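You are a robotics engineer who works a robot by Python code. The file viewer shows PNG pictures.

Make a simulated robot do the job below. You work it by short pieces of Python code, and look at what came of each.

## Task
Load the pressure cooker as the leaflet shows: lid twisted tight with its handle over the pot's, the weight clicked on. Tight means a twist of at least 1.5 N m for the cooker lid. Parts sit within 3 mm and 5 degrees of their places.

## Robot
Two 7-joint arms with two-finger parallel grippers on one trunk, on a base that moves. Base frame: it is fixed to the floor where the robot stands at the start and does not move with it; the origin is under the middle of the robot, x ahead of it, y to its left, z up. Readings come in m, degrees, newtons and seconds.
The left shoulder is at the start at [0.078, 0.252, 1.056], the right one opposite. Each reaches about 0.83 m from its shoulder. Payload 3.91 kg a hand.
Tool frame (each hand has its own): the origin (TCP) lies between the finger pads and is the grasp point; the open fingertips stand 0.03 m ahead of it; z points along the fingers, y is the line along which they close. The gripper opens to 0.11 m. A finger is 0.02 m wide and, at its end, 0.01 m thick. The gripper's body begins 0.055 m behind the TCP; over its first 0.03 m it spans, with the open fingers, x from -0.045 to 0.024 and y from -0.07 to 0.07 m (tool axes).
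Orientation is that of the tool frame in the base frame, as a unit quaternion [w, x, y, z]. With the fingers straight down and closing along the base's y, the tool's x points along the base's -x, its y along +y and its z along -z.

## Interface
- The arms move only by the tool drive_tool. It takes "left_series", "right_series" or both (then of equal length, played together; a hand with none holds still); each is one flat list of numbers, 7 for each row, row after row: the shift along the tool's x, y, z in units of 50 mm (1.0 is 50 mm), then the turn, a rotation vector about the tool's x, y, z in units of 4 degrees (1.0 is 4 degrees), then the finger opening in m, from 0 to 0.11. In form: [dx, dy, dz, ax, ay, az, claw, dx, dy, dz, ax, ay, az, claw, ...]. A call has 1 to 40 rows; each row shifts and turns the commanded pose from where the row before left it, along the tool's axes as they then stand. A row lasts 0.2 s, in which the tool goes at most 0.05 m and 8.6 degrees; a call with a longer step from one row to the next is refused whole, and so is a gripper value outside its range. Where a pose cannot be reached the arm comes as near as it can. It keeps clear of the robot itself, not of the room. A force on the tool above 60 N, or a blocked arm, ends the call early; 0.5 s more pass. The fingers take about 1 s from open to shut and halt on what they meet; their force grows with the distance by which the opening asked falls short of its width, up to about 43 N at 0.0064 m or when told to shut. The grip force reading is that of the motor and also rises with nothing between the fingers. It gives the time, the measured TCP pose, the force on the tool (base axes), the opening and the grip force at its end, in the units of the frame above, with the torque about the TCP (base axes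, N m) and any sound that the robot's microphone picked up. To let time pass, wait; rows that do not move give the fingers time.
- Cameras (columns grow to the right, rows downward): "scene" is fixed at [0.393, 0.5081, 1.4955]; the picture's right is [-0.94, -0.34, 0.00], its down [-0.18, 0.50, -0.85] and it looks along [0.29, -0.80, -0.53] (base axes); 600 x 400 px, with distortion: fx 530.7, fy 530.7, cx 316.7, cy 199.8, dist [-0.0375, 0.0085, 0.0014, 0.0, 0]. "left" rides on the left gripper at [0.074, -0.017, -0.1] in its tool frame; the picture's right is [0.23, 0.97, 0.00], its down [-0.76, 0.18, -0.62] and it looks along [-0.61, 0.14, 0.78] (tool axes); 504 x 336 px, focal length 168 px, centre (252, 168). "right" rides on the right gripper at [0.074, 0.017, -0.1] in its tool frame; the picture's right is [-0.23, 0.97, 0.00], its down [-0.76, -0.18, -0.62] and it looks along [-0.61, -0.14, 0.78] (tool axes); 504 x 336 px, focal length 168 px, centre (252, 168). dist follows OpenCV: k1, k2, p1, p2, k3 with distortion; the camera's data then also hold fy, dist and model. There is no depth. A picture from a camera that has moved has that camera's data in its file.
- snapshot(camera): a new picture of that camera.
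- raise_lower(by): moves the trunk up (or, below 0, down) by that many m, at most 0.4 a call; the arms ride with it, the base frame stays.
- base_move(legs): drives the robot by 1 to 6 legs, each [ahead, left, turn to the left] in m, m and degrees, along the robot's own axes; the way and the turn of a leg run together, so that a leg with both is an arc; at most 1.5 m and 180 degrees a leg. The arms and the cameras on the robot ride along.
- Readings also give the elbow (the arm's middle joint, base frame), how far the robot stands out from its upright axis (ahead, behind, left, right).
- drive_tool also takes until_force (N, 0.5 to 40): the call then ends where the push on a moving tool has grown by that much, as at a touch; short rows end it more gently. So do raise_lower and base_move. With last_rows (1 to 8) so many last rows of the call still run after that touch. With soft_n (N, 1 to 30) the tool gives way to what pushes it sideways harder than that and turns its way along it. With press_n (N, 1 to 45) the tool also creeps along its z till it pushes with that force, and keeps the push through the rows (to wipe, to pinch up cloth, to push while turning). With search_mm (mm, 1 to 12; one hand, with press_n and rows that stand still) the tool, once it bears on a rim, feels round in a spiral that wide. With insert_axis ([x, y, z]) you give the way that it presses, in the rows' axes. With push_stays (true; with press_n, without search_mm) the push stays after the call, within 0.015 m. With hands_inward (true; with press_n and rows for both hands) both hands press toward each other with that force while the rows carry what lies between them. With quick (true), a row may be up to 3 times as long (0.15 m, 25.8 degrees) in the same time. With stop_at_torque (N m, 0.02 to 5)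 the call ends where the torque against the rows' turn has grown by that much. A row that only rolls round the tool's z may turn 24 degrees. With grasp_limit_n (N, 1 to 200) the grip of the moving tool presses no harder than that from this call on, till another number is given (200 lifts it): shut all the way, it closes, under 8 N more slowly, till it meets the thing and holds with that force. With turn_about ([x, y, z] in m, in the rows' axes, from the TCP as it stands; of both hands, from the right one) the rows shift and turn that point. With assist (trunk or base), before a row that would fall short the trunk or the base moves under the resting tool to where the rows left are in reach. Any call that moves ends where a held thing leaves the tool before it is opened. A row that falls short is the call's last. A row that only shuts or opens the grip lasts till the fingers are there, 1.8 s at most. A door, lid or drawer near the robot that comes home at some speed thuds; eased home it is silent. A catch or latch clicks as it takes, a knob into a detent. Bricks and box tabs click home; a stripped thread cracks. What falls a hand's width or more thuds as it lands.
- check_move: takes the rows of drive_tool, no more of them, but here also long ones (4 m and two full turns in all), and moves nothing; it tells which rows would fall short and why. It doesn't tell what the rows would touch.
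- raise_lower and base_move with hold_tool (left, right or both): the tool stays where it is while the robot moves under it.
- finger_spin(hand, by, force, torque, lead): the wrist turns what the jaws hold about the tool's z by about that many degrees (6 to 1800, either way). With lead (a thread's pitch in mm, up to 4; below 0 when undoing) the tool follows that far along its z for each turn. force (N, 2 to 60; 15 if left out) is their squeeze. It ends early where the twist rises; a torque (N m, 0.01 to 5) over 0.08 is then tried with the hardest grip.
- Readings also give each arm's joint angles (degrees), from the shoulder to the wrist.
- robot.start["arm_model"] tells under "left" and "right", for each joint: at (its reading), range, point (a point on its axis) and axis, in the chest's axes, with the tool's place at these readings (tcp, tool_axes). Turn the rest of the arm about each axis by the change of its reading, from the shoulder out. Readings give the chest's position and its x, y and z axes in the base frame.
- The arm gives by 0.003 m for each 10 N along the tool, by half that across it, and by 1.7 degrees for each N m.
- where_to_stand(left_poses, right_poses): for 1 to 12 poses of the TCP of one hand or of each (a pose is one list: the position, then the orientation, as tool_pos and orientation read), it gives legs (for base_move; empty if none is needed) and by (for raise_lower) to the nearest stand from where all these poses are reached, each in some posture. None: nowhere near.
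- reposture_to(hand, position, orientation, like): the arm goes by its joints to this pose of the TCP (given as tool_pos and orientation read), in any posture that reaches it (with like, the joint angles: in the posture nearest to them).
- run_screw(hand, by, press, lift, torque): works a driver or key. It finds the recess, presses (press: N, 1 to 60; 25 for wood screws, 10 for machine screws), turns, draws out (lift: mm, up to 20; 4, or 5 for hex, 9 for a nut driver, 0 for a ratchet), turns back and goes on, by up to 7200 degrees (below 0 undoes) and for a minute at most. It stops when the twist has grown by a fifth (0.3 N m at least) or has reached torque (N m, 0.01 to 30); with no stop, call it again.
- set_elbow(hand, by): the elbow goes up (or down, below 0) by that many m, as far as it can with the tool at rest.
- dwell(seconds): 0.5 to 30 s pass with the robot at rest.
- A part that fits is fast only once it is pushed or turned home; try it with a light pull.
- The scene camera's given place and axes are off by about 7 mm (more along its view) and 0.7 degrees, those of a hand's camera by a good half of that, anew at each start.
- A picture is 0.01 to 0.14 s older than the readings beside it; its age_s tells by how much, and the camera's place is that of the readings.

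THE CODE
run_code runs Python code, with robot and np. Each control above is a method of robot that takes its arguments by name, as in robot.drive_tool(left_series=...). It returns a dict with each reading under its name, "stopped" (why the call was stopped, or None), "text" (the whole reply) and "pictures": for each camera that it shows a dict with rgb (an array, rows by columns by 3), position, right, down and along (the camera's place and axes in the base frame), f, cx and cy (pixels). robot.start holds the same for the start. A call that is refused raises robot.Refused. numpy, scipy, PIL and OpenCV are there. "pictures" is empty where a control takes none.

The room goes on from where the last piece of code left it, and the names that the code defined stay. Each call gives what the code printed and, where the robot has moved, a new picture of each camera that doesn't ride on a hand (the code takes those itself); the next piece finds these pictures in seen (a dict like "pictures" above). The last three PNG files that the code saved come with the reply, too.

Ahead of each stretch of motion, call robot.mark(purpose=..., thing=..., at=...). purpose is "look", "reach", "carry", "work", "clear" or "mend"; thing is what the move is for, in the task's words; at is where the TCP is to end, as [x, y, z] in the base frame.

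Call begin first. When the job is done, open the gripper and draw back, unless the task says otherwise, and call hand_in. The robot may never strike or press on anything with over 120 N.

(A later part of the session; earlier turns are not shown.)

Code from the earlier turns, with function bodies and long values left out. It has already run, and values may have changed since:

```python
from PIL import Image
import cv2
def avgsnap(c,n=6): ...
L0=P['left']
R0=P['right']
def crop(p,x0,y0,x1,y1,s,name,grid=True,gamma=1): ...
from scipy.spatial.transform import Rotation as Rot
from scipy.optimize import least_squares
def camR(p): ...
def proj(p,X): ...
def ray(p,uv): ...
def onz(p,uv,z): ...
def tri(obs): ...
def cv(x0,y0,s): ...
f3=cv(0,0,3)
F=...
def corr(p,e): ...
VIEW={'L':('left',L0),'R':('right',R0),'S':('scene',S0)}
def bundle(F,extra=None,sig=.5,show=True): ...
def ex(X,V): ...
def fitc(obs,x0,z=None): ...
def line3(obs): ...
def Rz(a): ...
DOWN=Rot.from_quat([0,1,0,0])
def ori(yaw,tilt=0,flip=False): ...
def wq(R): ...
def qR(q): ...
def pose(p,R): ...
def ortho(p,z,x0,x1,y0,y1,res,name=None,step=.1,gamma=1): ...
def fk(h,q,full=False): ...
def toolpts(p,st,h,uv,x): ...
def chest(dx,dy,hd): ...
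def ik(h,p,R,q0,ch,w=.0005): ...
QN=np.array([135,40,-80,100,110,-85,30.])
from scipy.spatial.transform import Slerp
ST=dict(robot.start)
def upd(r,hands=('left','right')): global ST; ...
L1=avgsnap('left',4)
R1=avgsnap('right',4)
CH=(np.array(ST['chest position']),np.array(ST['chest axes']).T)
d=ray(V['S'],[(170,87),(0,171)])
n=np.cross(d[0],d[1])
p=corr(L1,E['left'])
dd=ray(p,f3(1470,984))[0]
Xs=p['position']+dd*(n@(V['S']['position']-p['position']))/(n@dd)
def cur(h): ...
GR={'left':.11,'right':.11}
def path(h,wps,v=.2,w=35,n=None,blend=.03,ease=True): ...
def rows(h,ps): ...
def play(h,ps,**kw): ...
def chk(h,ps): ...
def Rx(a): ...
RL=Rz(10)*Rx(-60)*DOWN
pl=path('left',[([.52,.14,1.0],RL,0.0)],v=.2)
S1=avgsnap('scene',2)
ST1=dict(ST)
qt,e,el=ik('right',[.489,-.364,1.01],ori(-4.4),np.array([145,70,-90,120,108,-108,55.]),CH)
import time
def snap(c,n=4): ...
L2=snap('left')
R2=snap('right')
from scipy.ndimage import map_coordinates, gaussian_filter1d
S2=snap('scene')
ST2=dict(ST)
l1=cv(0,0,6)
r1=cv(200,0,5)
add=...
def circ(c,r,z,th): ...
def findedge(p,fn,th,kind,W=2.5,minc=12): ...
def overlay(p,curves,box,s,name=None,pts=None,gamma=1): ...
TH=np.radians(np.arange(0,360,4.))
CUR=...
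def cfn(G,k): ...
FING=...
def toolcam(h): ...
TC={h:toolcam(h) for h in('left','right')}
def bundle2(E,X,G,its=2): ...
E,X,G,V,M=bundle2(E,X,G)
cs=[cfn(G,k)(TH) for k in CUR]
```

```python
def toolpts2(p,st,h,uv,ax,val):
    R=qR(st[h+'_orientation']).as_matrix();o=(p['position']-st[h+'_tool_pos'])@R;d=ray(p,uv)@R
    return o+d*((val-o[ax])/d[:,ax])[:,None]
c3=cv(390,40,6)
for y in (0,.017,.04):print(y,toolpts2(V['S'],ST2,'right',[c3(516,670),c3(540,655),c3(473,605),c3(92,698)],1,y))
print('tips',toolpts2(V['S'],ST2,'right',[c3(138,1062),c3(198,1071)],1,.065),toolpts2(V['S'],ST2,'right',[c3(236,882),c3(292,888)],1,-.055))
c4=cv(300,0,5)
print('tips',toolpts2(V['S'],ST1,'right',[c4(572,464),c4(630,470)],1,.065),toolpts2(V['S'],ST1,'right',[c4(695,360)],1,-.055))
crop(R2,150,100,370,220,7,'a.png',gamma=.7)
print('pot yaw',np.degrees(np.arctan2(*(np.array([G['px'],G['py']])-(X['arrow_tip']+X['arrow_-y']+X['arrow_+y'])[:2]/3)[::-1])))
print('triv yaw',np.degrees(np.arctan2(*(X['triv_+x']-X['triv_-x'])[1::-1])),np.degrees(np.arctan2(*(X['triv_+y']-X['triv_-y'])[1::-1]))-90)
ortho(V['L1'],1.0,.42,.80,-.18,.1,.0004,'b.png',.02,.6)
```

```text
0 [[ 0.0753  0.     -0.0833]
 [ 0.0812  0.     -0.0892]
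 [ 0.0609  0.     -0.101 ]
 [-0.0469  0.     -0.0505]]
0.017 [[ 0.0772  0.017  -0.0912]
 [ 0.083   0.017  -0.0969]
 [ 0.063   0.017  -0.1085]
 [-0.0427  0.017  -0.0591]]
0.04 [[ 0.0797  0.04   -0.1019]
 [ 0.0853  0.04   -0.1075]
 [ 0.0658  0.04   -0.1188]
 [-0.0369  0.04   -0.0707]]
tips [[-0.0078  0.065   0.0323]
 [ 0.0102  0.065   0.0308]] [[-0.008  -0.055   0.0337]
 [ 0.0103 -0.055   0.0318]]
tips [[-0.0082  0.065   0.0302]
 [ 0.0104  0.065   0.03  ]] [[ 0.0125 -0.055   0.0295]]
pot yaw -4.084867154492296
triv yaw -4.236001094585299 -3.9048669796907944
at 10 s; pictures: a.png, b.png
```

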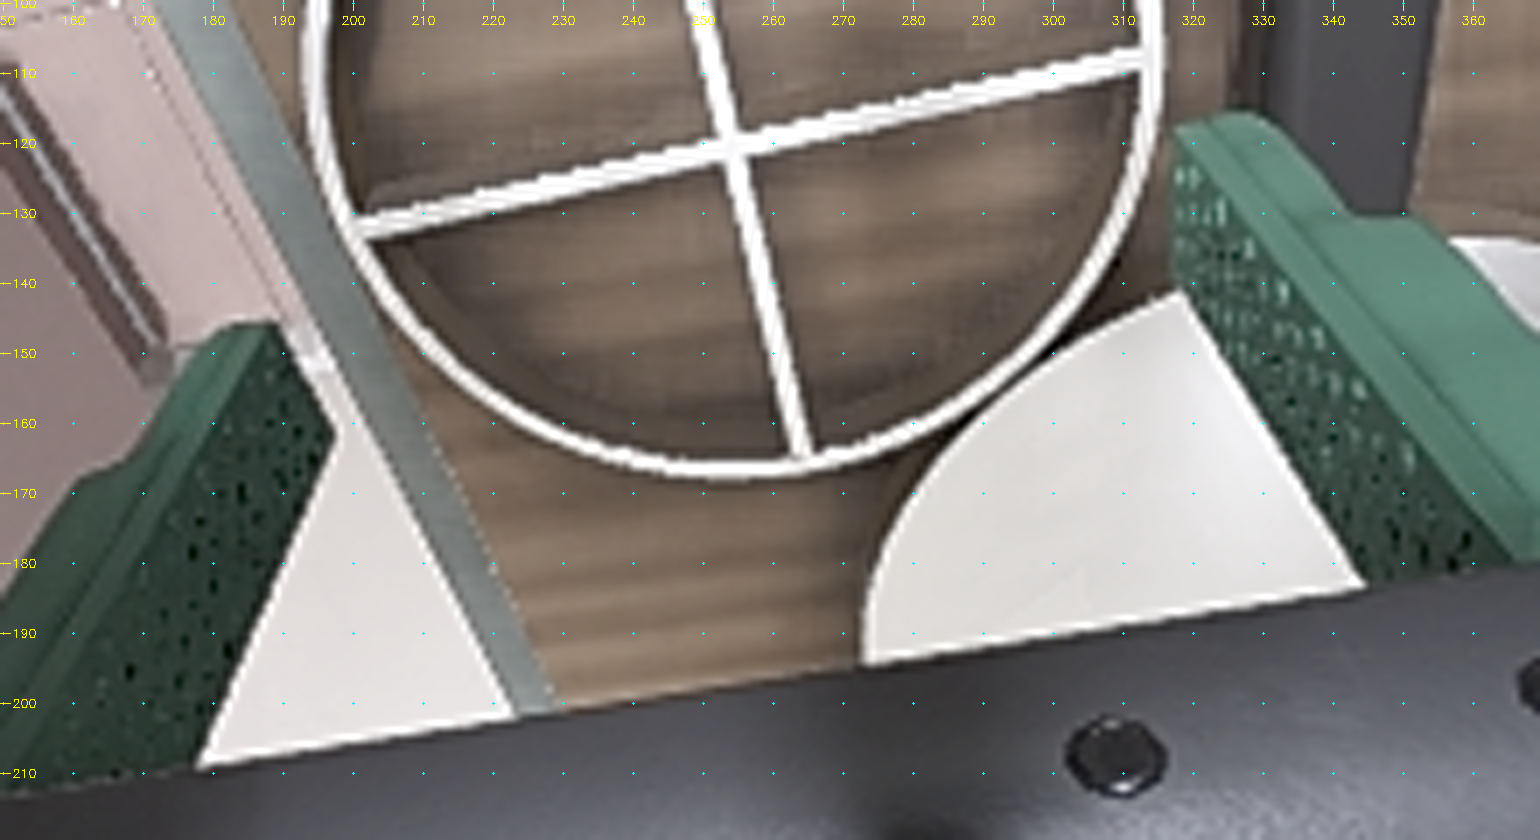

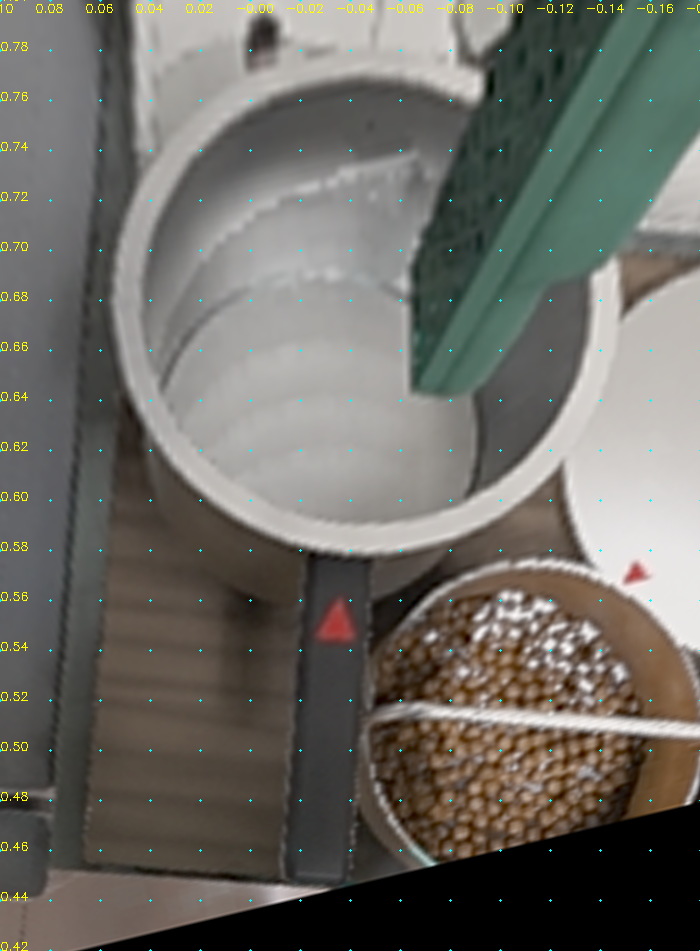

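```python
YAW=-4.1;ux=np.array([np.cos(np.radians(YAW)),np.sin(np.radians(YAW)),0]);uy=np.array([-ux[1],ux[0],0])
g=np.array([G['tx'],G['ty']+.001,.923])+.016*ux
robot.mark(purpose='reach',thing='trivet',at=g.tolist())
ps=path('right',[(g+[0,0,.03],ori(YAW),.035),(g,ori(YAW),.03)],v=.1,blend=.015)
ps+=[(g,ori(YAW),.03),(g,ori(YAW),0.)]
play('right',ps,grasp_limit_n=30)
R3=snap('right');ST3=dict(ST)
p=corr(R3,E['right']);overlay(p,[cfn(G,'triv')(TH)],(0,0,504,336),3,'a.png')
```

```text
t 13.0 stopped None
  right [0.5156, -0.3618, 0.9236] z [-0.002   0.0001 -1.    ] yaw -4.2 F [-0.1, -0.2, 0.2] T [-0.01, -0.04, 0.0] w 0.003 29.4 q [130.3, 77.8, -88.1, 125.8, 97.1, -96.8, 52.7]
   left_mean force [-0.15, -0.04, -0.12]
   right_mean force [0.16, 0.08, 0.02]
   right joints allow a turn about the tool's z of [120.0, -220.0]
right noise 3.118653361289456
at 13 s; pictures: scene, a.png
```

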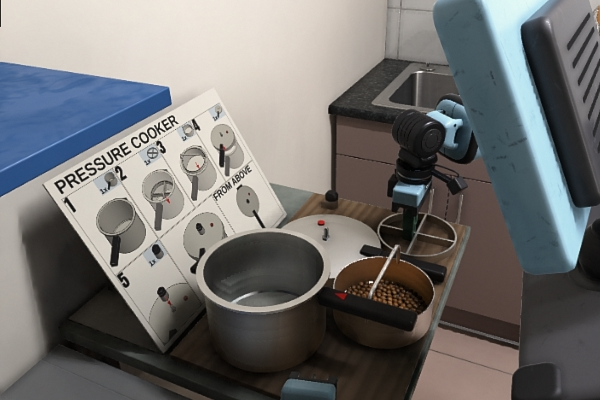

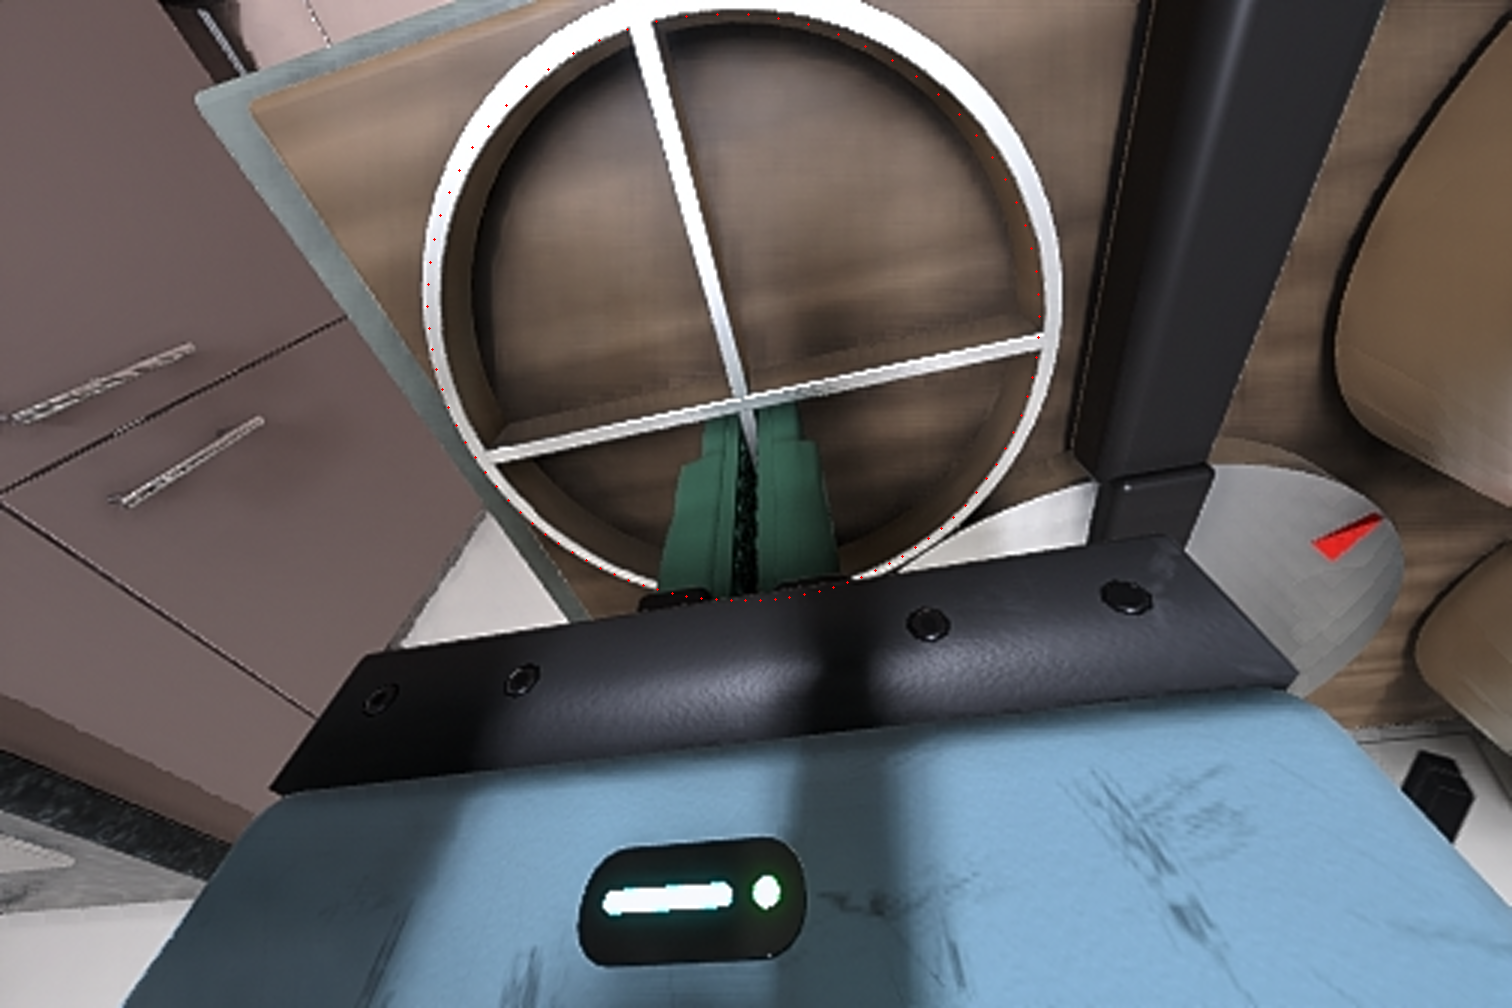

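```python
VIEW['R3']=('right',R3)
p=corr(R3,E['right'])
for k,uv in {'mat_-x-y':f3(246,104),'lidarrow':f3(1383,513)}.items():
    print(k,proj(p,X[k])[0]-uv);F[k]['R3']=uv
def fitring(views,c0,r,kind,free='xyz',W=(7,3,1.5),th=TH,minc=6,tilt=(0,0),show=True):
    x=np.r_[c0,r,tilt];idx=['xyzrab'.index(c) for c in free]
    def fn(x):return lambda t:x[:3]+Rot.from_rotvec([x[4],x[5],0]).apply(circ([0,0],x[3],0,t))
    for w in W:
        Ms=[findedge(p,fn(x),th,kind,W=w,minc=minc) for p in views]
        def res(y):
            z=x.copy();z[idx]=y
            return np.concatenate([((proj(p,fn(z)(m[:,0]))-m[:,3:])*m[:,1:3]).sum(1) for p,m in zip(views,Ms) if len(m)])
        s=least_squares(res,x[idx],x_scale=.003,loss='cauchy',f_scale=max(.3,w/4));x[idx]=s.x
    if show:print('ring',x[:4],np.degrees(x[4:]),[len(m) for m in Ms],'med %.2f'%np.median(abs(s.fun)))
    return x,fn(x),Ms
x,fn,Ms=fitring([p],[.499,-.363,.906],.0742,'ridge')
print('in tool',cur('right')[1].inv().apply(x[:3]-cur('right')[0]))
print('hub',toolpts2(p,ST3,'right',[f3(743,402),f3(640,20),f3(484,459),f3(1048,339)],2,.9236-x[2]))
S3=snap('scene');x2,_,_=fitring([corr(S3,E['scene'])],[.499,-.363,G['tz']],.0742,'ridge','xy',W=(3,1.5))
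for nm,pp,st in (('R0',R0,robot.start),('R2',R2,ST2),('R3',R3,ST3)):
    R=qR(st['right_orientation']).as_matrix();print(nm,(pp['position']-st['right_tool_pos'])@R,pp['along']@R)
print(robot.snapshot(camera='right')['text'])
```

```text
mat_-x-y [3.6309 2.5402]
lidarrow [-1.4873  1.3854]
ring [ 0.5    -0.3623  0.9038  0.0742] [0. 0.] [69] med 0.32
in tool [ 0.0154 -0.0016  0.0198]
hub [[ 0.017  -0.0016  0.0198]
 [ 0.0899 -0.0016  0.0198]
 [ 0.0162 -0.0761  0.0198]
 [ 0.0167  0.0728  0.0198]]
scene noise 1.0819309667886483
ring [ 0.5003 -0.3618  0.9043  0.0742] [0. 0.] [82] med 0.09
R0 [ 0.0741  0.0155 -0.1009] [-0.605  -0.1419  0.7834]
R2 [ 0.0734  0.0186 -0.0993] [-0.6081 -0.1432  0.7809]
R3 [ 0.0732  0.0157 -0.0981] [-0.6076 -0.1411  0.7816]
taken
at 13 s; pictures: none, as the robot has not moved
```

```python
L3=snap('left',2);print(L2['position'],L3['position'],L2['along'],L3['along'],ST1['left_tool_pos'],ST2['left_tool_pos'],ST3['left_tool_pos'])
PC=np.array([G['px'],G['py'],0])
p0,R=cur('right');tgt=PC+.016*ux+[0,0,1.075]
ps=path('right',[(p0+[.003,.003,.04],R,0),([.60,-.27,1.075],R,0),(tgt,R,0)],v=.2,blend=.04)
chk('right',ps)
robot.mark(purpose='carry',thing='trivet',at=(PC+.016*ux+[0,0,.928]).tolist())
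play('right',ps+[ps[-1]]*2)
R4=snap('right');ST4=dict(ST);L4=snap('left');S4=snap('scene')
overlay(corr(R4,E['right']),[cfn(G,'potin')(TH)],(0,0,504,336),3,'a.png');crop(L4,60,0,330,220,5,'b.png',False,.7)
```

```text
left noise 5.049188076083886
[0.4336 0.2032 1.0646] [0.4335 0.2034 1.0647] [ 0.7039 -0.49   -0.5141] [ 0.704 -0.49  -0.514] [0.5203, 0.1402, 0.9989] [0.5206, 0.1399, 0.9991] [0.5205, 0.14, 0.9992]
every row is in reach
t 16.4 stopped None
  right [0.6868, -0.0469, 1.0755] z [-0.002   0.0001 -1.    ] yaw -4.2 F [0.4, -0.5, -0.8] T [-0.01, -0.03, -0.01] w 0.003 25.6 q [144.9, 9.9, -89.1, 64.4, 108.2, -103.5, 61.2]
   left_mean force [-0.1, 0.31, -0.08]
   right_mean force [0.11, 0.74, -0.86]
   right joints allow a turn about the tool's z of [130.0, -230.0]
right noise 7.691849776493493
left noise 1.116256919072034
scene noise 1.0826151037049419
at 16 s; pictures: scene, a.png, b.png
```

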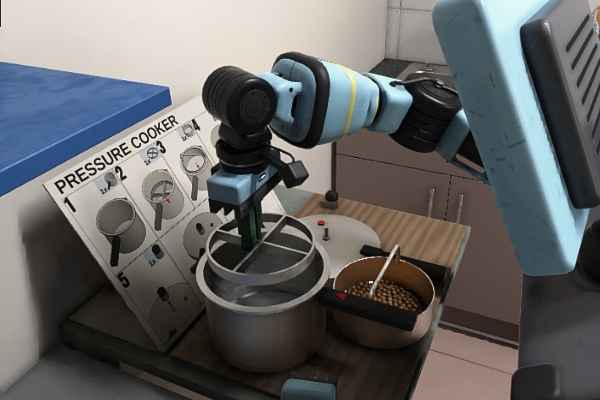

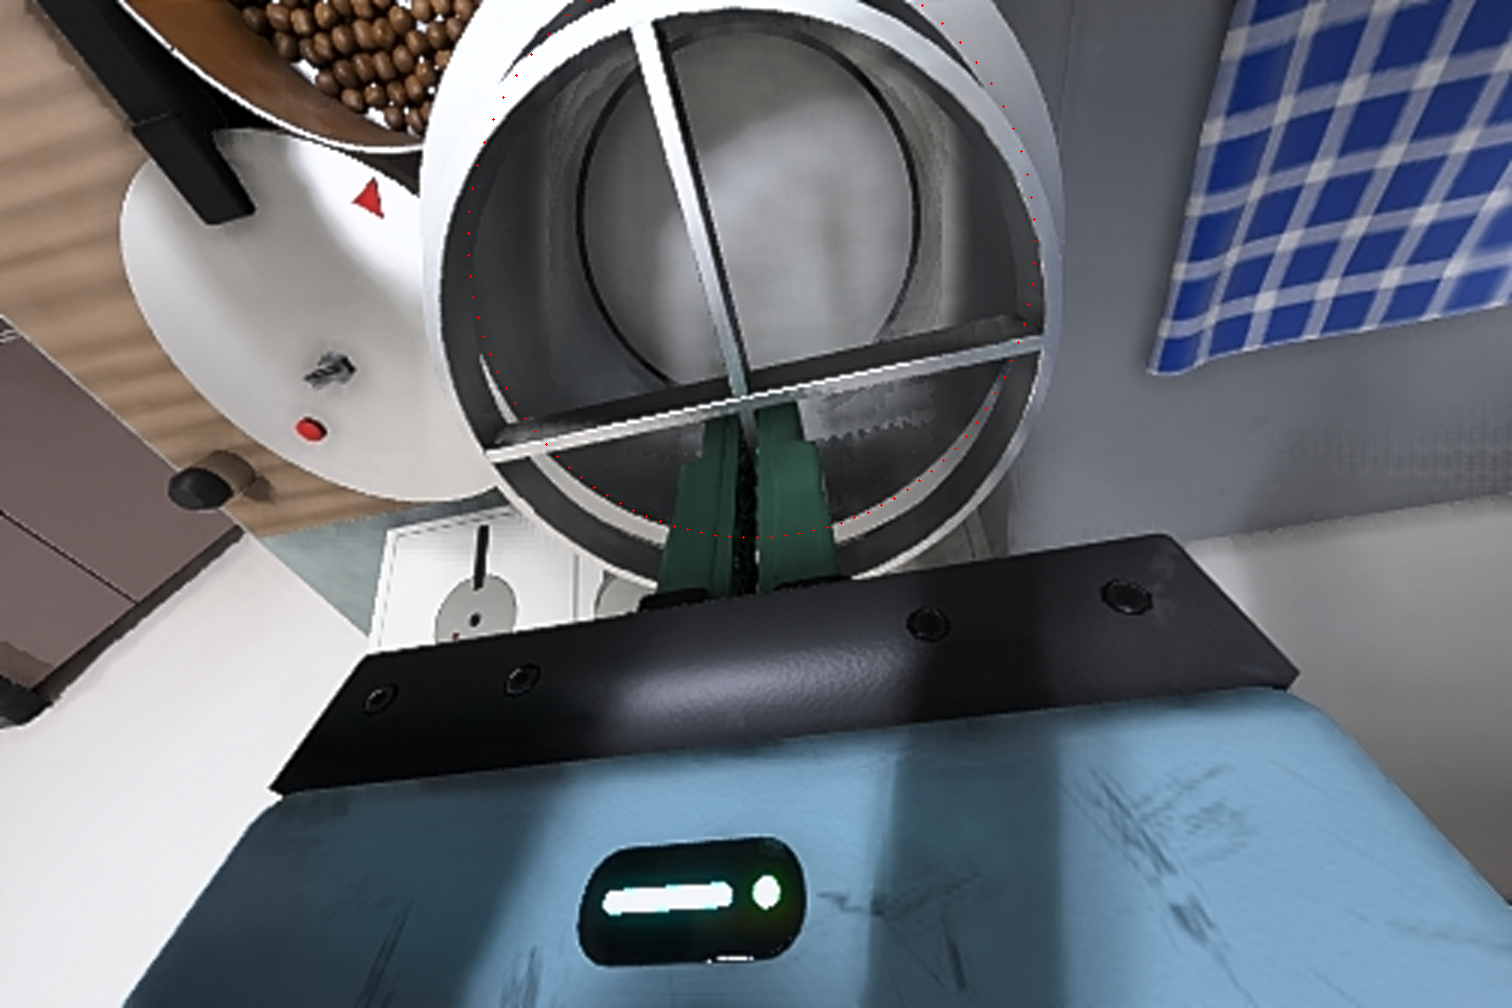

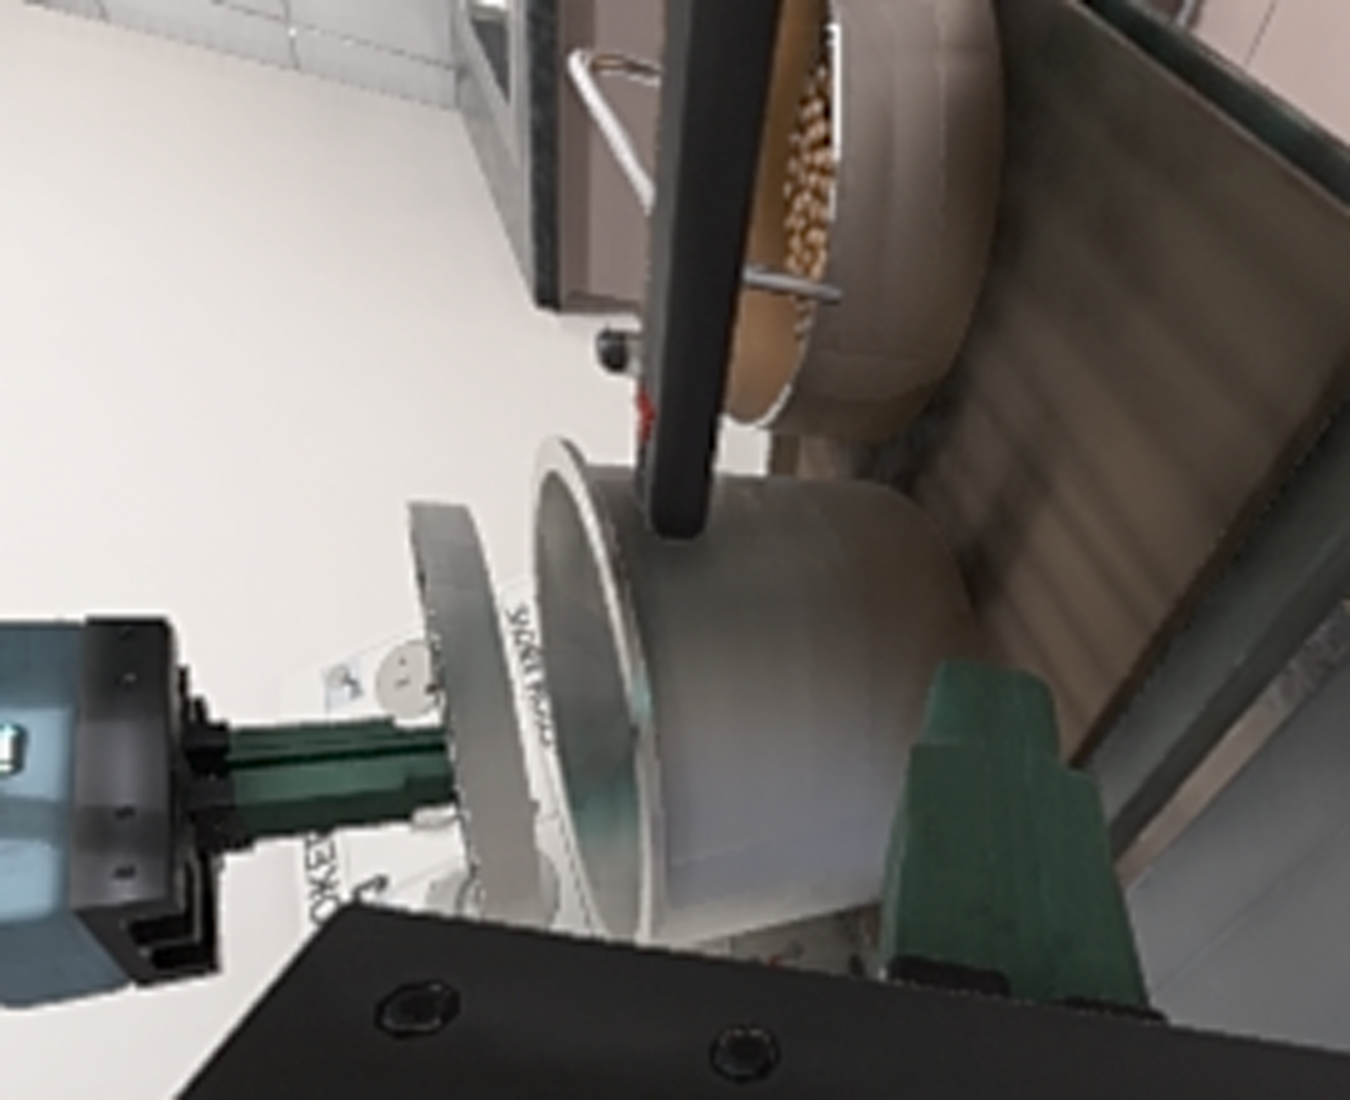

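```python
def tcp_from_cam(p,h,st):
    R=qR(st[h+'_orientation']);return p['position']-R.apply([.074,.017 if h=='right' else -.017,-.1])
print('tcp cam',tcp_from_cam(R4,'right',ST4),ST4['right_tool_pos'])
p=corr(R4,E['right']);s=corr(S4,E['scene'])
xt,_,_=fitring([p],[.671,-.045,1.056],.0742,'ridge',W=(4,2),th=np.radians(np.arange(-100,100,3.)))
print('hub',onz(p,[f3(743,402)],xt[2]))
xs,_,_=fitring([s],[.671,-.045,1.056],.0742,'ridge',W=(3,1.5))
xs,_,_=fitring([s],xs[:3],.0742,'ridge','xyzab',W=(1.5,))
xp,_,_=fitring([p],[G['px'],G['py'],G['pz']],G['pri'],0,'xy',W=(2,1.5),th=np.radians(np.r_[np.arange(-70,75,3.),np.arange(130,150,3.),np.arange(205,225,3.)]))
fl=[f3(582,200),f3(600,112),f3(660,48),f3(750,27),f3(850,58),f3(905,140),f3(917,220),f3(890,320),f3(660,377),f3(605,305)]
for z in(.885,.89,.895):print(z,fitc([(p,fl)],[.67,-.04,.08],z))
for k,uv in {'red':f3(309,430),'lidarrow':f3(375,177),'leaf_br':f3(388,529),'mat_+x-y':f3(256,538)}.items():print(k,proj(p,X[k])[0]-uv)
```

```text
tcp cam [ 0.6887 -0.0468  1.0752] [0.6868, -0.0469, 1.0755]
ring [ 0.6732 -0.046   1.057   0.0742] [0. 0.] [53] med 0.21
hub [[ 0.6712 -0.0458  1.057 ]]
ring [ 0.6722 -0.0425  1.0584  0.0742] [0. 0.] [78] med 0.07
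ring [ 0.6731 -0.0441  1.0573  0.0742] [-0.439  -0.2454] [78] med 0.11
ring [ 0.6707 -0.0458  1.0148  0.0863] [0. 0.] [37] med 0.13
0.885 (array([ 0.672 , -0.0457,  0.0874]), np.float64(0.0011922503863635787))
0.89 (array([ 0.671 , -0.0453,  0.0859]), np.float64(0.0011716865614297411))
0.895 (array([ 0.67  , -0.045 ,  0.0844]), np.float64(0.001151122736495897))
red [1.2547 0.3752]
lidarrow [ 0.3266 -0.9411]
leaf_br [0.9741 0.5366]
mat_+x-y [1.6434 0.2764]
at 16 s; pictures: none, as the robot has not moved
```

```python
p0,R=cur('right');d=np.array([-.0014,.0004,0])
play('right',path('right',[(p0+d+[0,0,-.03],R,0),(p0+d+[0,0,-.135],R,0)],v=.12))
p0,R=cur('right')
r=play('right',path('right',[(p0+[0,0,-.02],R,0)],n=8,ease=False),until_force=3)
R5=snap('right');ST5=dict(ST);L5=snap('left')
p=corr(R5,E['right']);print(tcp_from_cam(R5,'right',ST5))
crop(R5,0,0,504,336,3,'a.png',False,.7);crop(L5,60,0,330,220,5,'b.png',False,.7)
```

```text
t 18.3 stopped None
  right [0.6859, -0.0446, 0.9397] z [ 0.  0. -1.] yaw -4.2 F [0.0, -0.4, -0.9] T [0.03, 0.0, -0.01] w 0.003 26.0 q [133.8, 14.2, -94.0, 76.9, 100.9, -91.3, 66.8]
   right joints allow a turn about the tool's z of [110.0, -240.0]
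t 20.2 stopped stopped in row 7 (right hand): the force on the tool changed by as much as was asked; the commanded pose now lies on the row's line, as far along as the tool got
  right [0.6851, -0.0463, 0.9267] z [-0.002   0.0001 -1.    ] yaw -4.2 F [-0.6, 0.5, 0.6] T [-0.03, -0.07, 0.02] w 0.003 25.8 q [132.5, 14.3, -94.3, 77.4, 99.9, -90.4, 67.0]
   right joints allow a turn about the tool's z of [120.0, -240.0]
   stopped in row 7 (right hand) the force on the tool changed by as much as was asked; the commanded pose now lies on the row's line, as far along as the tool got
right noise 2.118344598494021
left noise 1.1897949054273753
[ 0.6866 -0.0454  0.927 ]
at 20 s; pictures: scene, a.png, b.png
```

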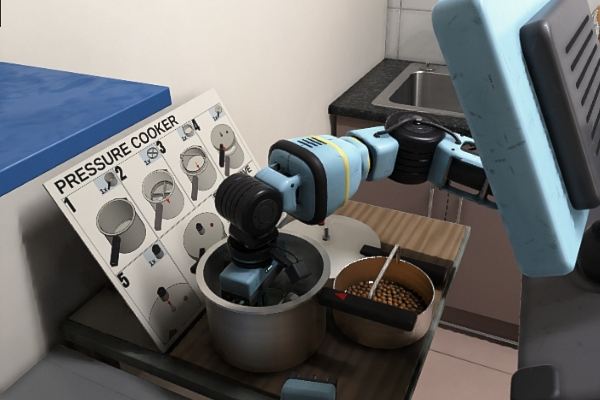

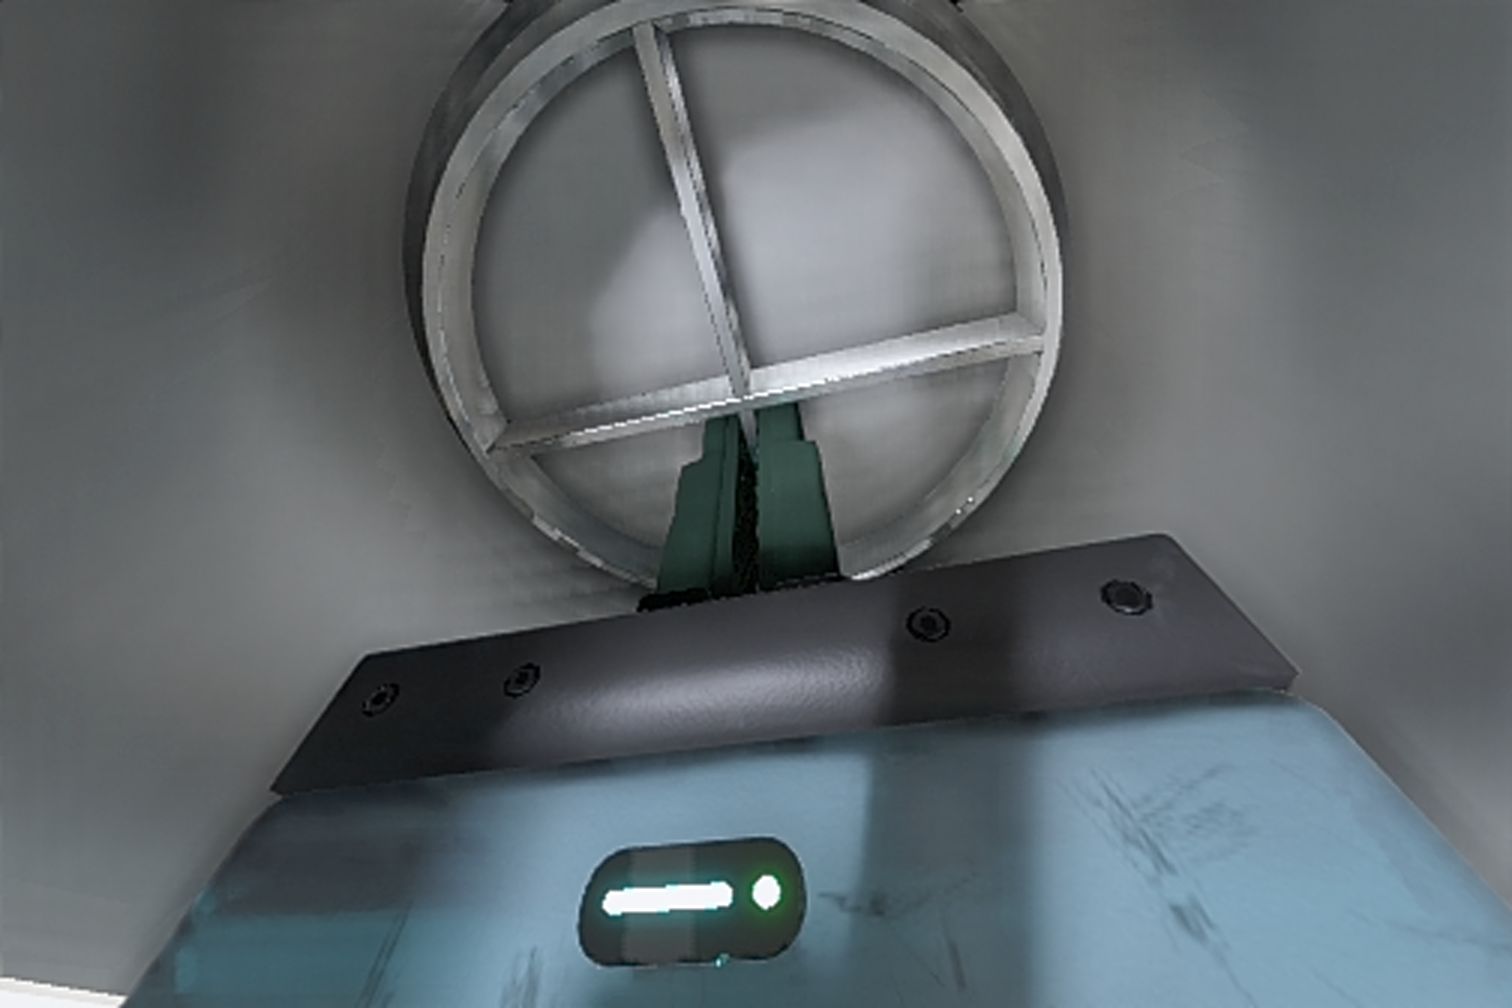

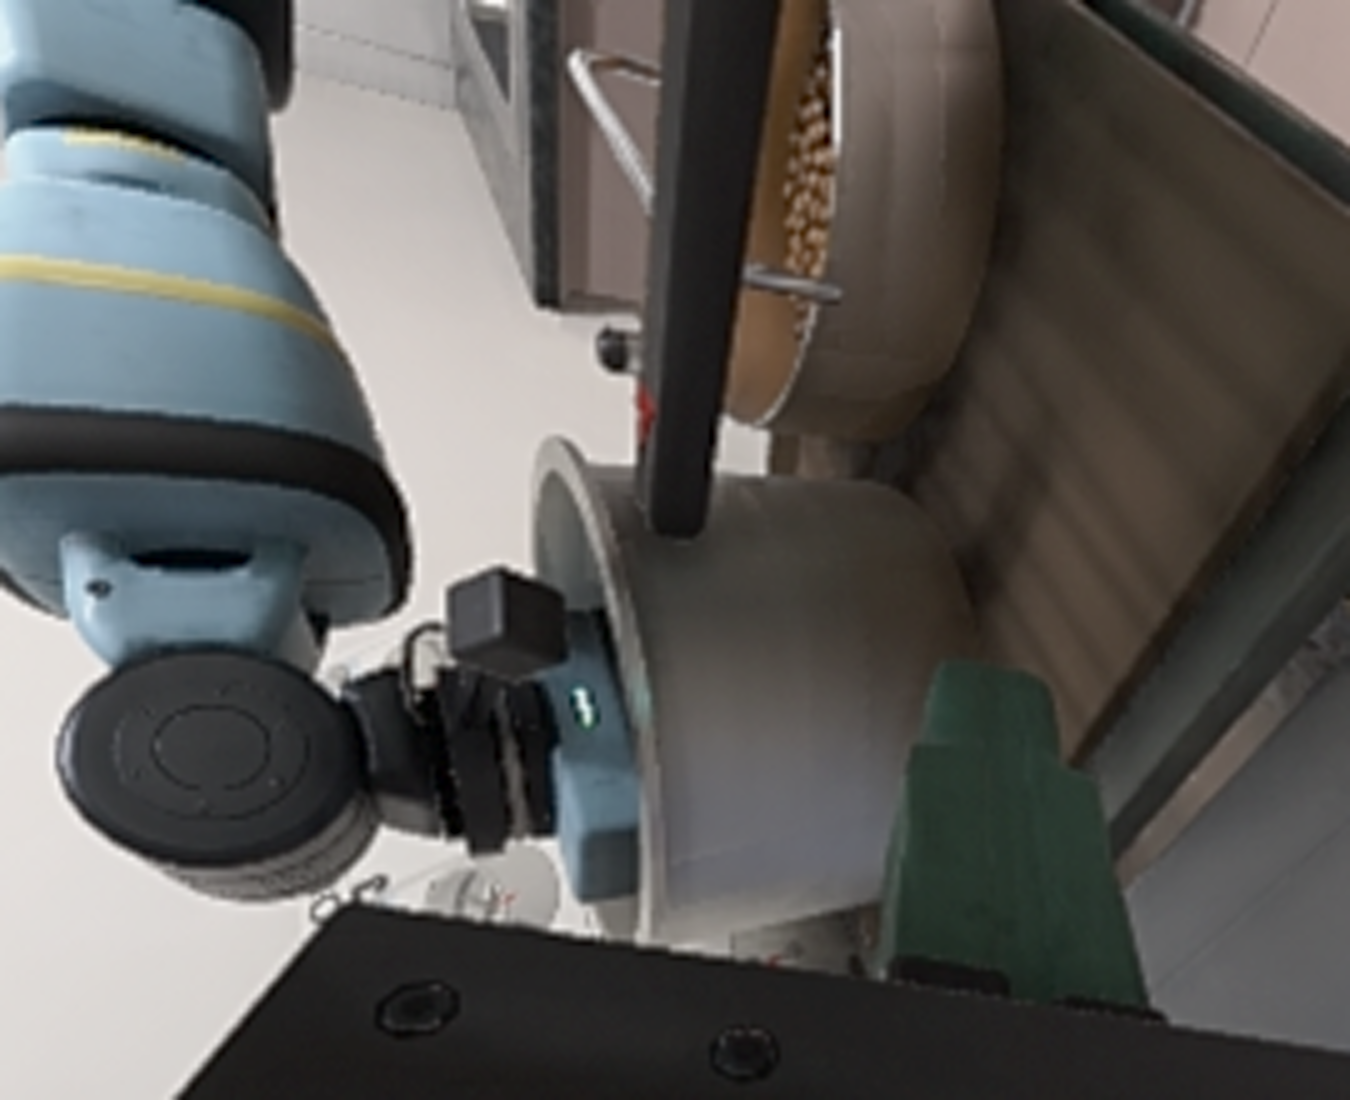

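```python
fl=[f3(408,305),f3(403,240),f3(411,170),f3(440,95),f3(480,35),f3(980,25),f3(1030,95),f3(1058,165),f3(1069,240)]
print('floor edge',fitc([(p,fl)],[.67,-.04,.08],.894))
tb=[f3(471,295),f3(490,178),f3(560,82),f3(740,26),f3(860,55),f3(965,145),f3(1013,260),f3(483,380),f3(590,522),f3(920,492),f3(985,410)]
print('trivet foot',fitc([(p,tb)],[.67,-.04,.08],.89))
print('hub',onz(p,[f3(743,402)],.909))
# bail from several views
def ridgepts(p,a,b,n=30,W=3):
    a=np.array(a);b=np.array(b);return findedge(p,lambda t:a+np.outer(t,b-a),np.linspace(0,1,n),'ridge',W=W,minc=5)
NC=np.array([G['nx'],G['ny'],.985])
Ms={v:ridgepts(V[v],NC-.05*uy,NC+.05*uy) for v in ['L','R','S','L1','R1']}
def res(x):
    u=np.array([-np.sin(x[2]),np.cos(x[2]),0]);c=np.array([x[0],G['ny'],x[1]])
    return np.concatenate([((proj(V[v],c+np.outer(m[:,0]*.1-.05,u))-m[:,3:])*m[:,1:3]).sum(1) for v,m in Ms.items()])
s=least_squares(res,[G['nx'],.985,-.07],loss='cauchy',f_scale=.4);print('bail',s.x,np.degrees(s.x[2]),np.median(abs(s.fun)))
```

```text
floor edge (array([ 0.67  , -0.0461,  0.0872]), np.float64(0.00017750128945172303))
trivet foot (array([ 0.671 , -0.0467,  0.075 ]), np.float64(0.0010372537038895655))
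hub [[ 0.669  -0.0446  0.909 ]]
bail [ 0.5127  0.9848 -0.0724] -4.146262621097106 0.15463301987922778
at 20 s; pictures: none, as the robot has not moved
```

```python
p0,R=cur('right')
robot.mark(purpose='clear',thing='trivet',at=(p0+[0,0,.06]).tolist())
play('right',[(p0,R,.025)]+[(p0+[0,0,z],R,.025) for z in (.008,.03,.06)])
RN=ori(YAW+90)
robot.mark(purpose='reach',thing='inner pan',at=[.5128,-.137,1.0])
p0,R=cur('right')
ps=path('right',[([p0[0]-.01,p0[1]-.005,1.075],ori(YAW+28),.03),([.5128,-.137,1.06],RN,.035)],v=.15,w=38)
play('right',ps)
R6=snap('right');ST6=dict(ST);p=corr(R6,E['right']);print(tcp_from_cam(R6,'right',ST6))
xn,fn,Ms=fitring([p],[G['nx'],G['ny'],G['nz']],G['nr'],'ridge','xyz',W=(5,2,1.5))
xn2,fn,Ms=fitring([p],[G['nx'],G['ny'],G['nz']],G['nr'],'ridge','xyr',W=(5,2,1.5))
overlay(p,[fn(TH),cfn(G,'potin')(TH),cfn(G,'lid')(TH),np.array([*xn2[:2],.985])+np.outer(np.linspace(-.06,.06,13),uy)],(0,0,504,336),3,'a.png')
```

```text
t 21.7 stopped None
  right [0.6858, -0.0452, 0.9886] z [-0.0019  0.0021 -1.    ] yaw -4.2 F [0.2, 0.7, 0.5] T [-0.03, 0.05, 0.0] w 0.0249 0.0 q [136.8, 13.3, -90.5, 74.2, 102.7, -96.4, 65.8]
   right joints allow a turn about the tool's z of [110.0, -230.0]
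t 24.9 stopped None
  right [0.5117, -0.1373, 1.0584] z [ 0.0084 -0.0031 -1.    ] yaw 86.0 F [-0.1, 0.5, -0.2] T [0.0, -0.02, -0.01] w 0.0343 0.0 q [142.5, 36.8, -76.7, 116.5, 115.9, -104.4, -1.0]
   right joints allow a turn about the tool's z of [180.0, -170.0]
right noise 1.4739850101329997
[ 0.5119 -0.1374  1.0582]
ring [ 0.5133 -0.1398  0.9456  0.0779] [0. 0.] [74] med 0.10
ring [ 0.5134 -0.1396  0.9451  0.0781] [0. 0.] [74] med 0.10
at 25 s; pictures: scene, a.png
```

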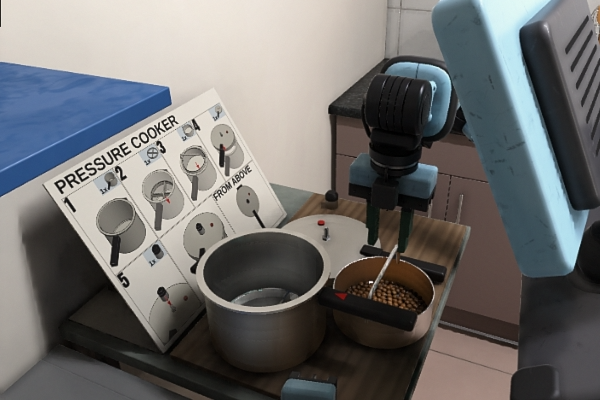

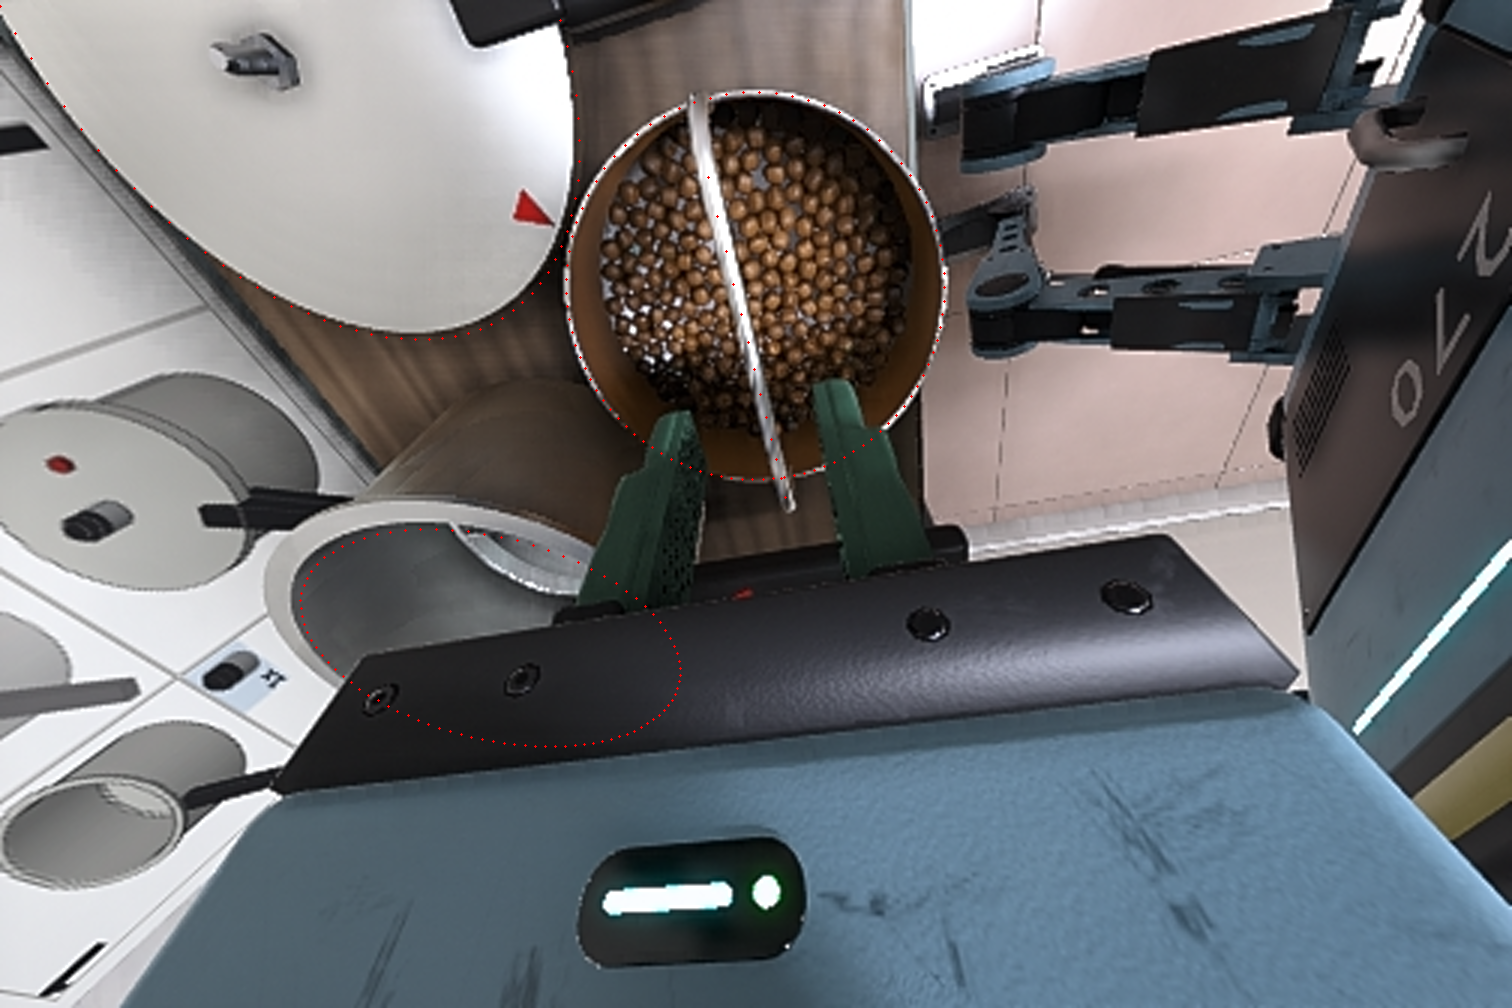

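```python
VIEW['R4']=('right',R4);VIEW['R6']=('right',R6)
for k,uv in {'red':f3(309,430),'lidarrow':f3(375,177),'leaf_br':f3(388,529),'mat_+x-y':f3(256,538)}.items():F[k]['R4']=uv
F['lidarrow']['R6']=f3(557,226)
F['vent']['R4']=f3(311,379);F['vent']['R6']=f3(218,53);F['vent'].pop('S')
CUR['pan'][2].extend(['R6','R4']);CUR['lid'][2].extend(['R6','R4','R3','R2']);CUR['potin'][2].extend(['R6','R4'])
def bodymask(v,m):
    if not len(m):return m
    u,w=m[:,3],m[:,4]
    if v[0]=='R':bad=(w>218-(u-120)*.152-4)&(u>85)&(u<440)
    elif v[0]=='L':bad=(w>181+(u-128)*.149-4)&(u>75)&(u<430)
    else:bad=np.zeros(len(m),bool)
    return m[~bad]
DV={}
def bundle3(E,X,G,its=3):
    cams=['left','right','scene'];keys=list(F);gk=list(G);vk=[k for k in VIEW if k!='S']
    pr=np.r_[[.0025]*3,[np.radians(.25)]*3,[.0025]*3,[np.radians(.25)]*3,[.004,.004,.007],[np.radians(.45)]*3]
    x=np.r_[np.ravel([E[c] for c in cams]),list(G.values()),np.ravel([X[k] for k in keys]),np.zeros(6*len(vk))];nv=6*len(vk)
    pv=np.tile([.001]*3+[np.radians(.08)]*3,len(vk))
    def un(x):
        E={c:x[6*i:6*i+6] for i,c in enumerate(cams)};o=18+len(gk);dv=dict(zip(vk,x[-nv:].reshape(-1,6)));DV.update(dv)
        return E,{k:x[o+3*i:o+3+3*i] for i,k in enumerate(keys)},dict(zip(gk,x[18:o])),{k:corr(p,E[c]+dv.get(k,0)) for k,(c,p) in VIEW.items()}
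    for it in range(its):
        E,X,G,V=un(x)
        M={(k,v):bodymask(v,findedge(V[v],cfn(G,k),TH,CUR[k][1],W=(4 if v=='R6' else 2) if it==0 else 1.5)) for k in CUR for v in CUR[k][2]}
        def res(x):
            E,X,G,V=un(x);o=[x[:18]/pr,x[-nv:]/pv,ex(X,V)];q=[]
            tc=corr(TC0,E['right']);o.append(onz(tc,[f3(743,402),f3(640,20)],.019)[:,1]/[.0004,.001])
            for k in keys:
                for c,uv in F[k].items():q.append((proj(V[c],X[k])[0]-uv)/.5)
            for (k,v),m in M.items():
                if len(m):q.append(((proj(V[v],cfn(G,k)(m[:,0]))-m[:,3:])*m[:,1:3]).sum(1)/.9)
            q=np.concatenate(q);c=2 if it==0 else .8
            return np.r_[np.concatenate(o),np.sign(q)*c*np.sqrt(np.log1p((q/c)**2))]
        x=least_squares(res,x,x_scale=.003,max_nfev=8).x
    E,X,G,V=un(x)
    for c in cams:print(c,E[c][:3]*1000,np.degrees(E[c][3:]))
    for k in vk:print(' ',k,(DV[k][:3]*1000).round(1),np.degrees(DV[k][3:]).round(2))
    print({k:round(float(v),4) for k,v in G.items()})
    print([(proj(corr(TC0,E['right']),np.array(a))[0]-uv).round(1) for a,uv in FING['right']])
    return E,X,G,V,M
sts=[(R0,robot.start),(R2,ST2),(R3,ST3),(R4,ST4),(R5,ST5),(R6,ST6)]
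TC0=dict(R0)
TC0['position']=np.mean([qR(s['right_orientation']).inv().apply(p['position']-s['right_tool_pos']) for p,s in sts],0)
for k in('right','down','along'):TC0[k]=np.mean([qR(s['right_orientation']).inv().apply(p[k]) for p,s in sts],0)
print(TC0['position'],TC0['along'])
TC0['position']=np.array([.0738,.0168,-.0998])
E,X,G,V,M=bundle3(E,X,G)
for k in X:print(k,X[k])
```

```text
[ 0.0732  0.017  -0.0996] [-0.6075 -0.1418  0.7815]
left [-3.      1.3454  2.0954] [0.0302 0.3033 0.2079]
right [0.2475 0.3034 0.7445] [ 0.1211 -0.0199 -0.1354]
scene [ 6.2334 -0.4186 11.4348] [ 0.8186 -0.3085  0.4824]
  L [ 0.2  0.3 -0.2] [0.   0.01 0.  ]
  R [ 0.   0.4 -0.6] [0.01 0.02 0.01]
  L1 [-0.7 -0.2 -0.1] [0.01 0.01 0.02]
  R1 [-0.5 -0.4 -0.3] [ 0.    0.04 -0.01]
  L2 [0.  0.1 0.6] [-0.01  0.01 -0.  ]
  R2 [-0.4 -0.4 -0.5] [ 0.02 -0.04  0.06]
  R3 [0.1 0.  0.5] [ 0.   -0.02  0.01]
  R4 [ 0.3 -0.1 -0.1] [-0.01 -0.01 -0.06]
  R6 [-0.5  0.9  1.3] [-0.02 -0.01 -0.02]
{'tx': 0.5011, 'ty': -0.3646, 'tz': 0.9051, 'tr': 0.074, 'px': 0.6722, 'py': -0.0453, 'pz': 1.0154, 'pri': 0.086, 'pro': 0.0965, 'nx': 0.5142, 'ny': -0.1368, 'nz': 0.9458, 'nr': 0.0777, 'lx': 0.6555, 'ly': -0.2706, 'lz': 0.9051, 'lr': 0.1025}
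[array([0.8, 0.3]), array([1.1, 1.7]), array([-0.9,  1. ])]
triv_c [ 0.5009 -0.3645  0.9049]
triv_+x [ 0.5749 -0.3703  0.9049]
triv_-x [ 0.4272 -0.3588  0.905 ]
triv_+y [ 0.5059 -0.2905  0.9049]
triv_-y [ 0.4956 -0.4385  0.9049]
red [ 0.6812 -0.3183  0.9175]
arrow_tip [ 0.5624 -0.0369  1.0013]
arrow_-y [ 0.5448 -0.0433  1.0008]
arrow_+y [ 0.546  -0.0282  1.0013]
wtop [ 0.6955 -0.4252  0.9211]
vent [ 0.6534 -0.2716  0.936 ]
lidh_in-y [ 0.5833 -0.2767  0.9157]
lidh_in+y [ 0.5843 -0.2535  0.917 ]
mat_-x-y [ 0.4129 -0.4425  0.8869]
mat_+x-y [ 0.7521 -0.4696  0.8869]
mat_-x+y [0.4523 0.0786 0.8866]
leaf_br [ 0.7775 -0.3723  0.8828]
lidarrow [ 0.5891 -0.1938  0.9073]
at 25 s; pictures: none, as the robot has not moved
```

```python
g=np.array([.514,-.1375,1.0]);p0,R=cur('right')
ps=path('right',[(g,R,.03)],v=.1)+[(g,R,.03),(g,R,0.)]
play('right',ps,grasp_limit_n=200)
R7=snap('right');ST7=dict(ST);p=corr(R7,E['right']);print(tcp_from_cam(R7,'right',ST7))
def intool(P_):
    q=corr(TC0,E['right']);q['rgb']=P_['rgb'];return q
xn,fn,Ms=fitring([intool(R7)],[0,0,.054],G['nr'],'ridge','xyz',W=(6,3,1.5))
overlay(intool(R7),[fn(TH)],(0,0,504,336),3,'a.png')
```

```text
t 26.9 stopped None
  right [0.5139, -0.1375, 0.9999] z [ 0.0057 -0.0002 -1.    ] yaw 85.9 F [0.7, -0.5, 0.7] T [0.02, 0.04, 0.01] w 0.005 42.9 q [137.1, 38.4, -80.7, 121.7, 109.2, -99.4, -0.1]
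   left_mean force [0.08, -0.17, -0.24]
   right_mean force [-0.06, -0.28, -0.52]
   right joints allow a turn about the tool's z of [180.0, -170.0]
right noise 2.9658783252334247
[ 0.514  -0.1373  1.0012]
ring [0.0005 0.0006 0.0543 0.0777] [0. 0.] [76] med 0.18
at 27 s; pictures: scene, a.png
```

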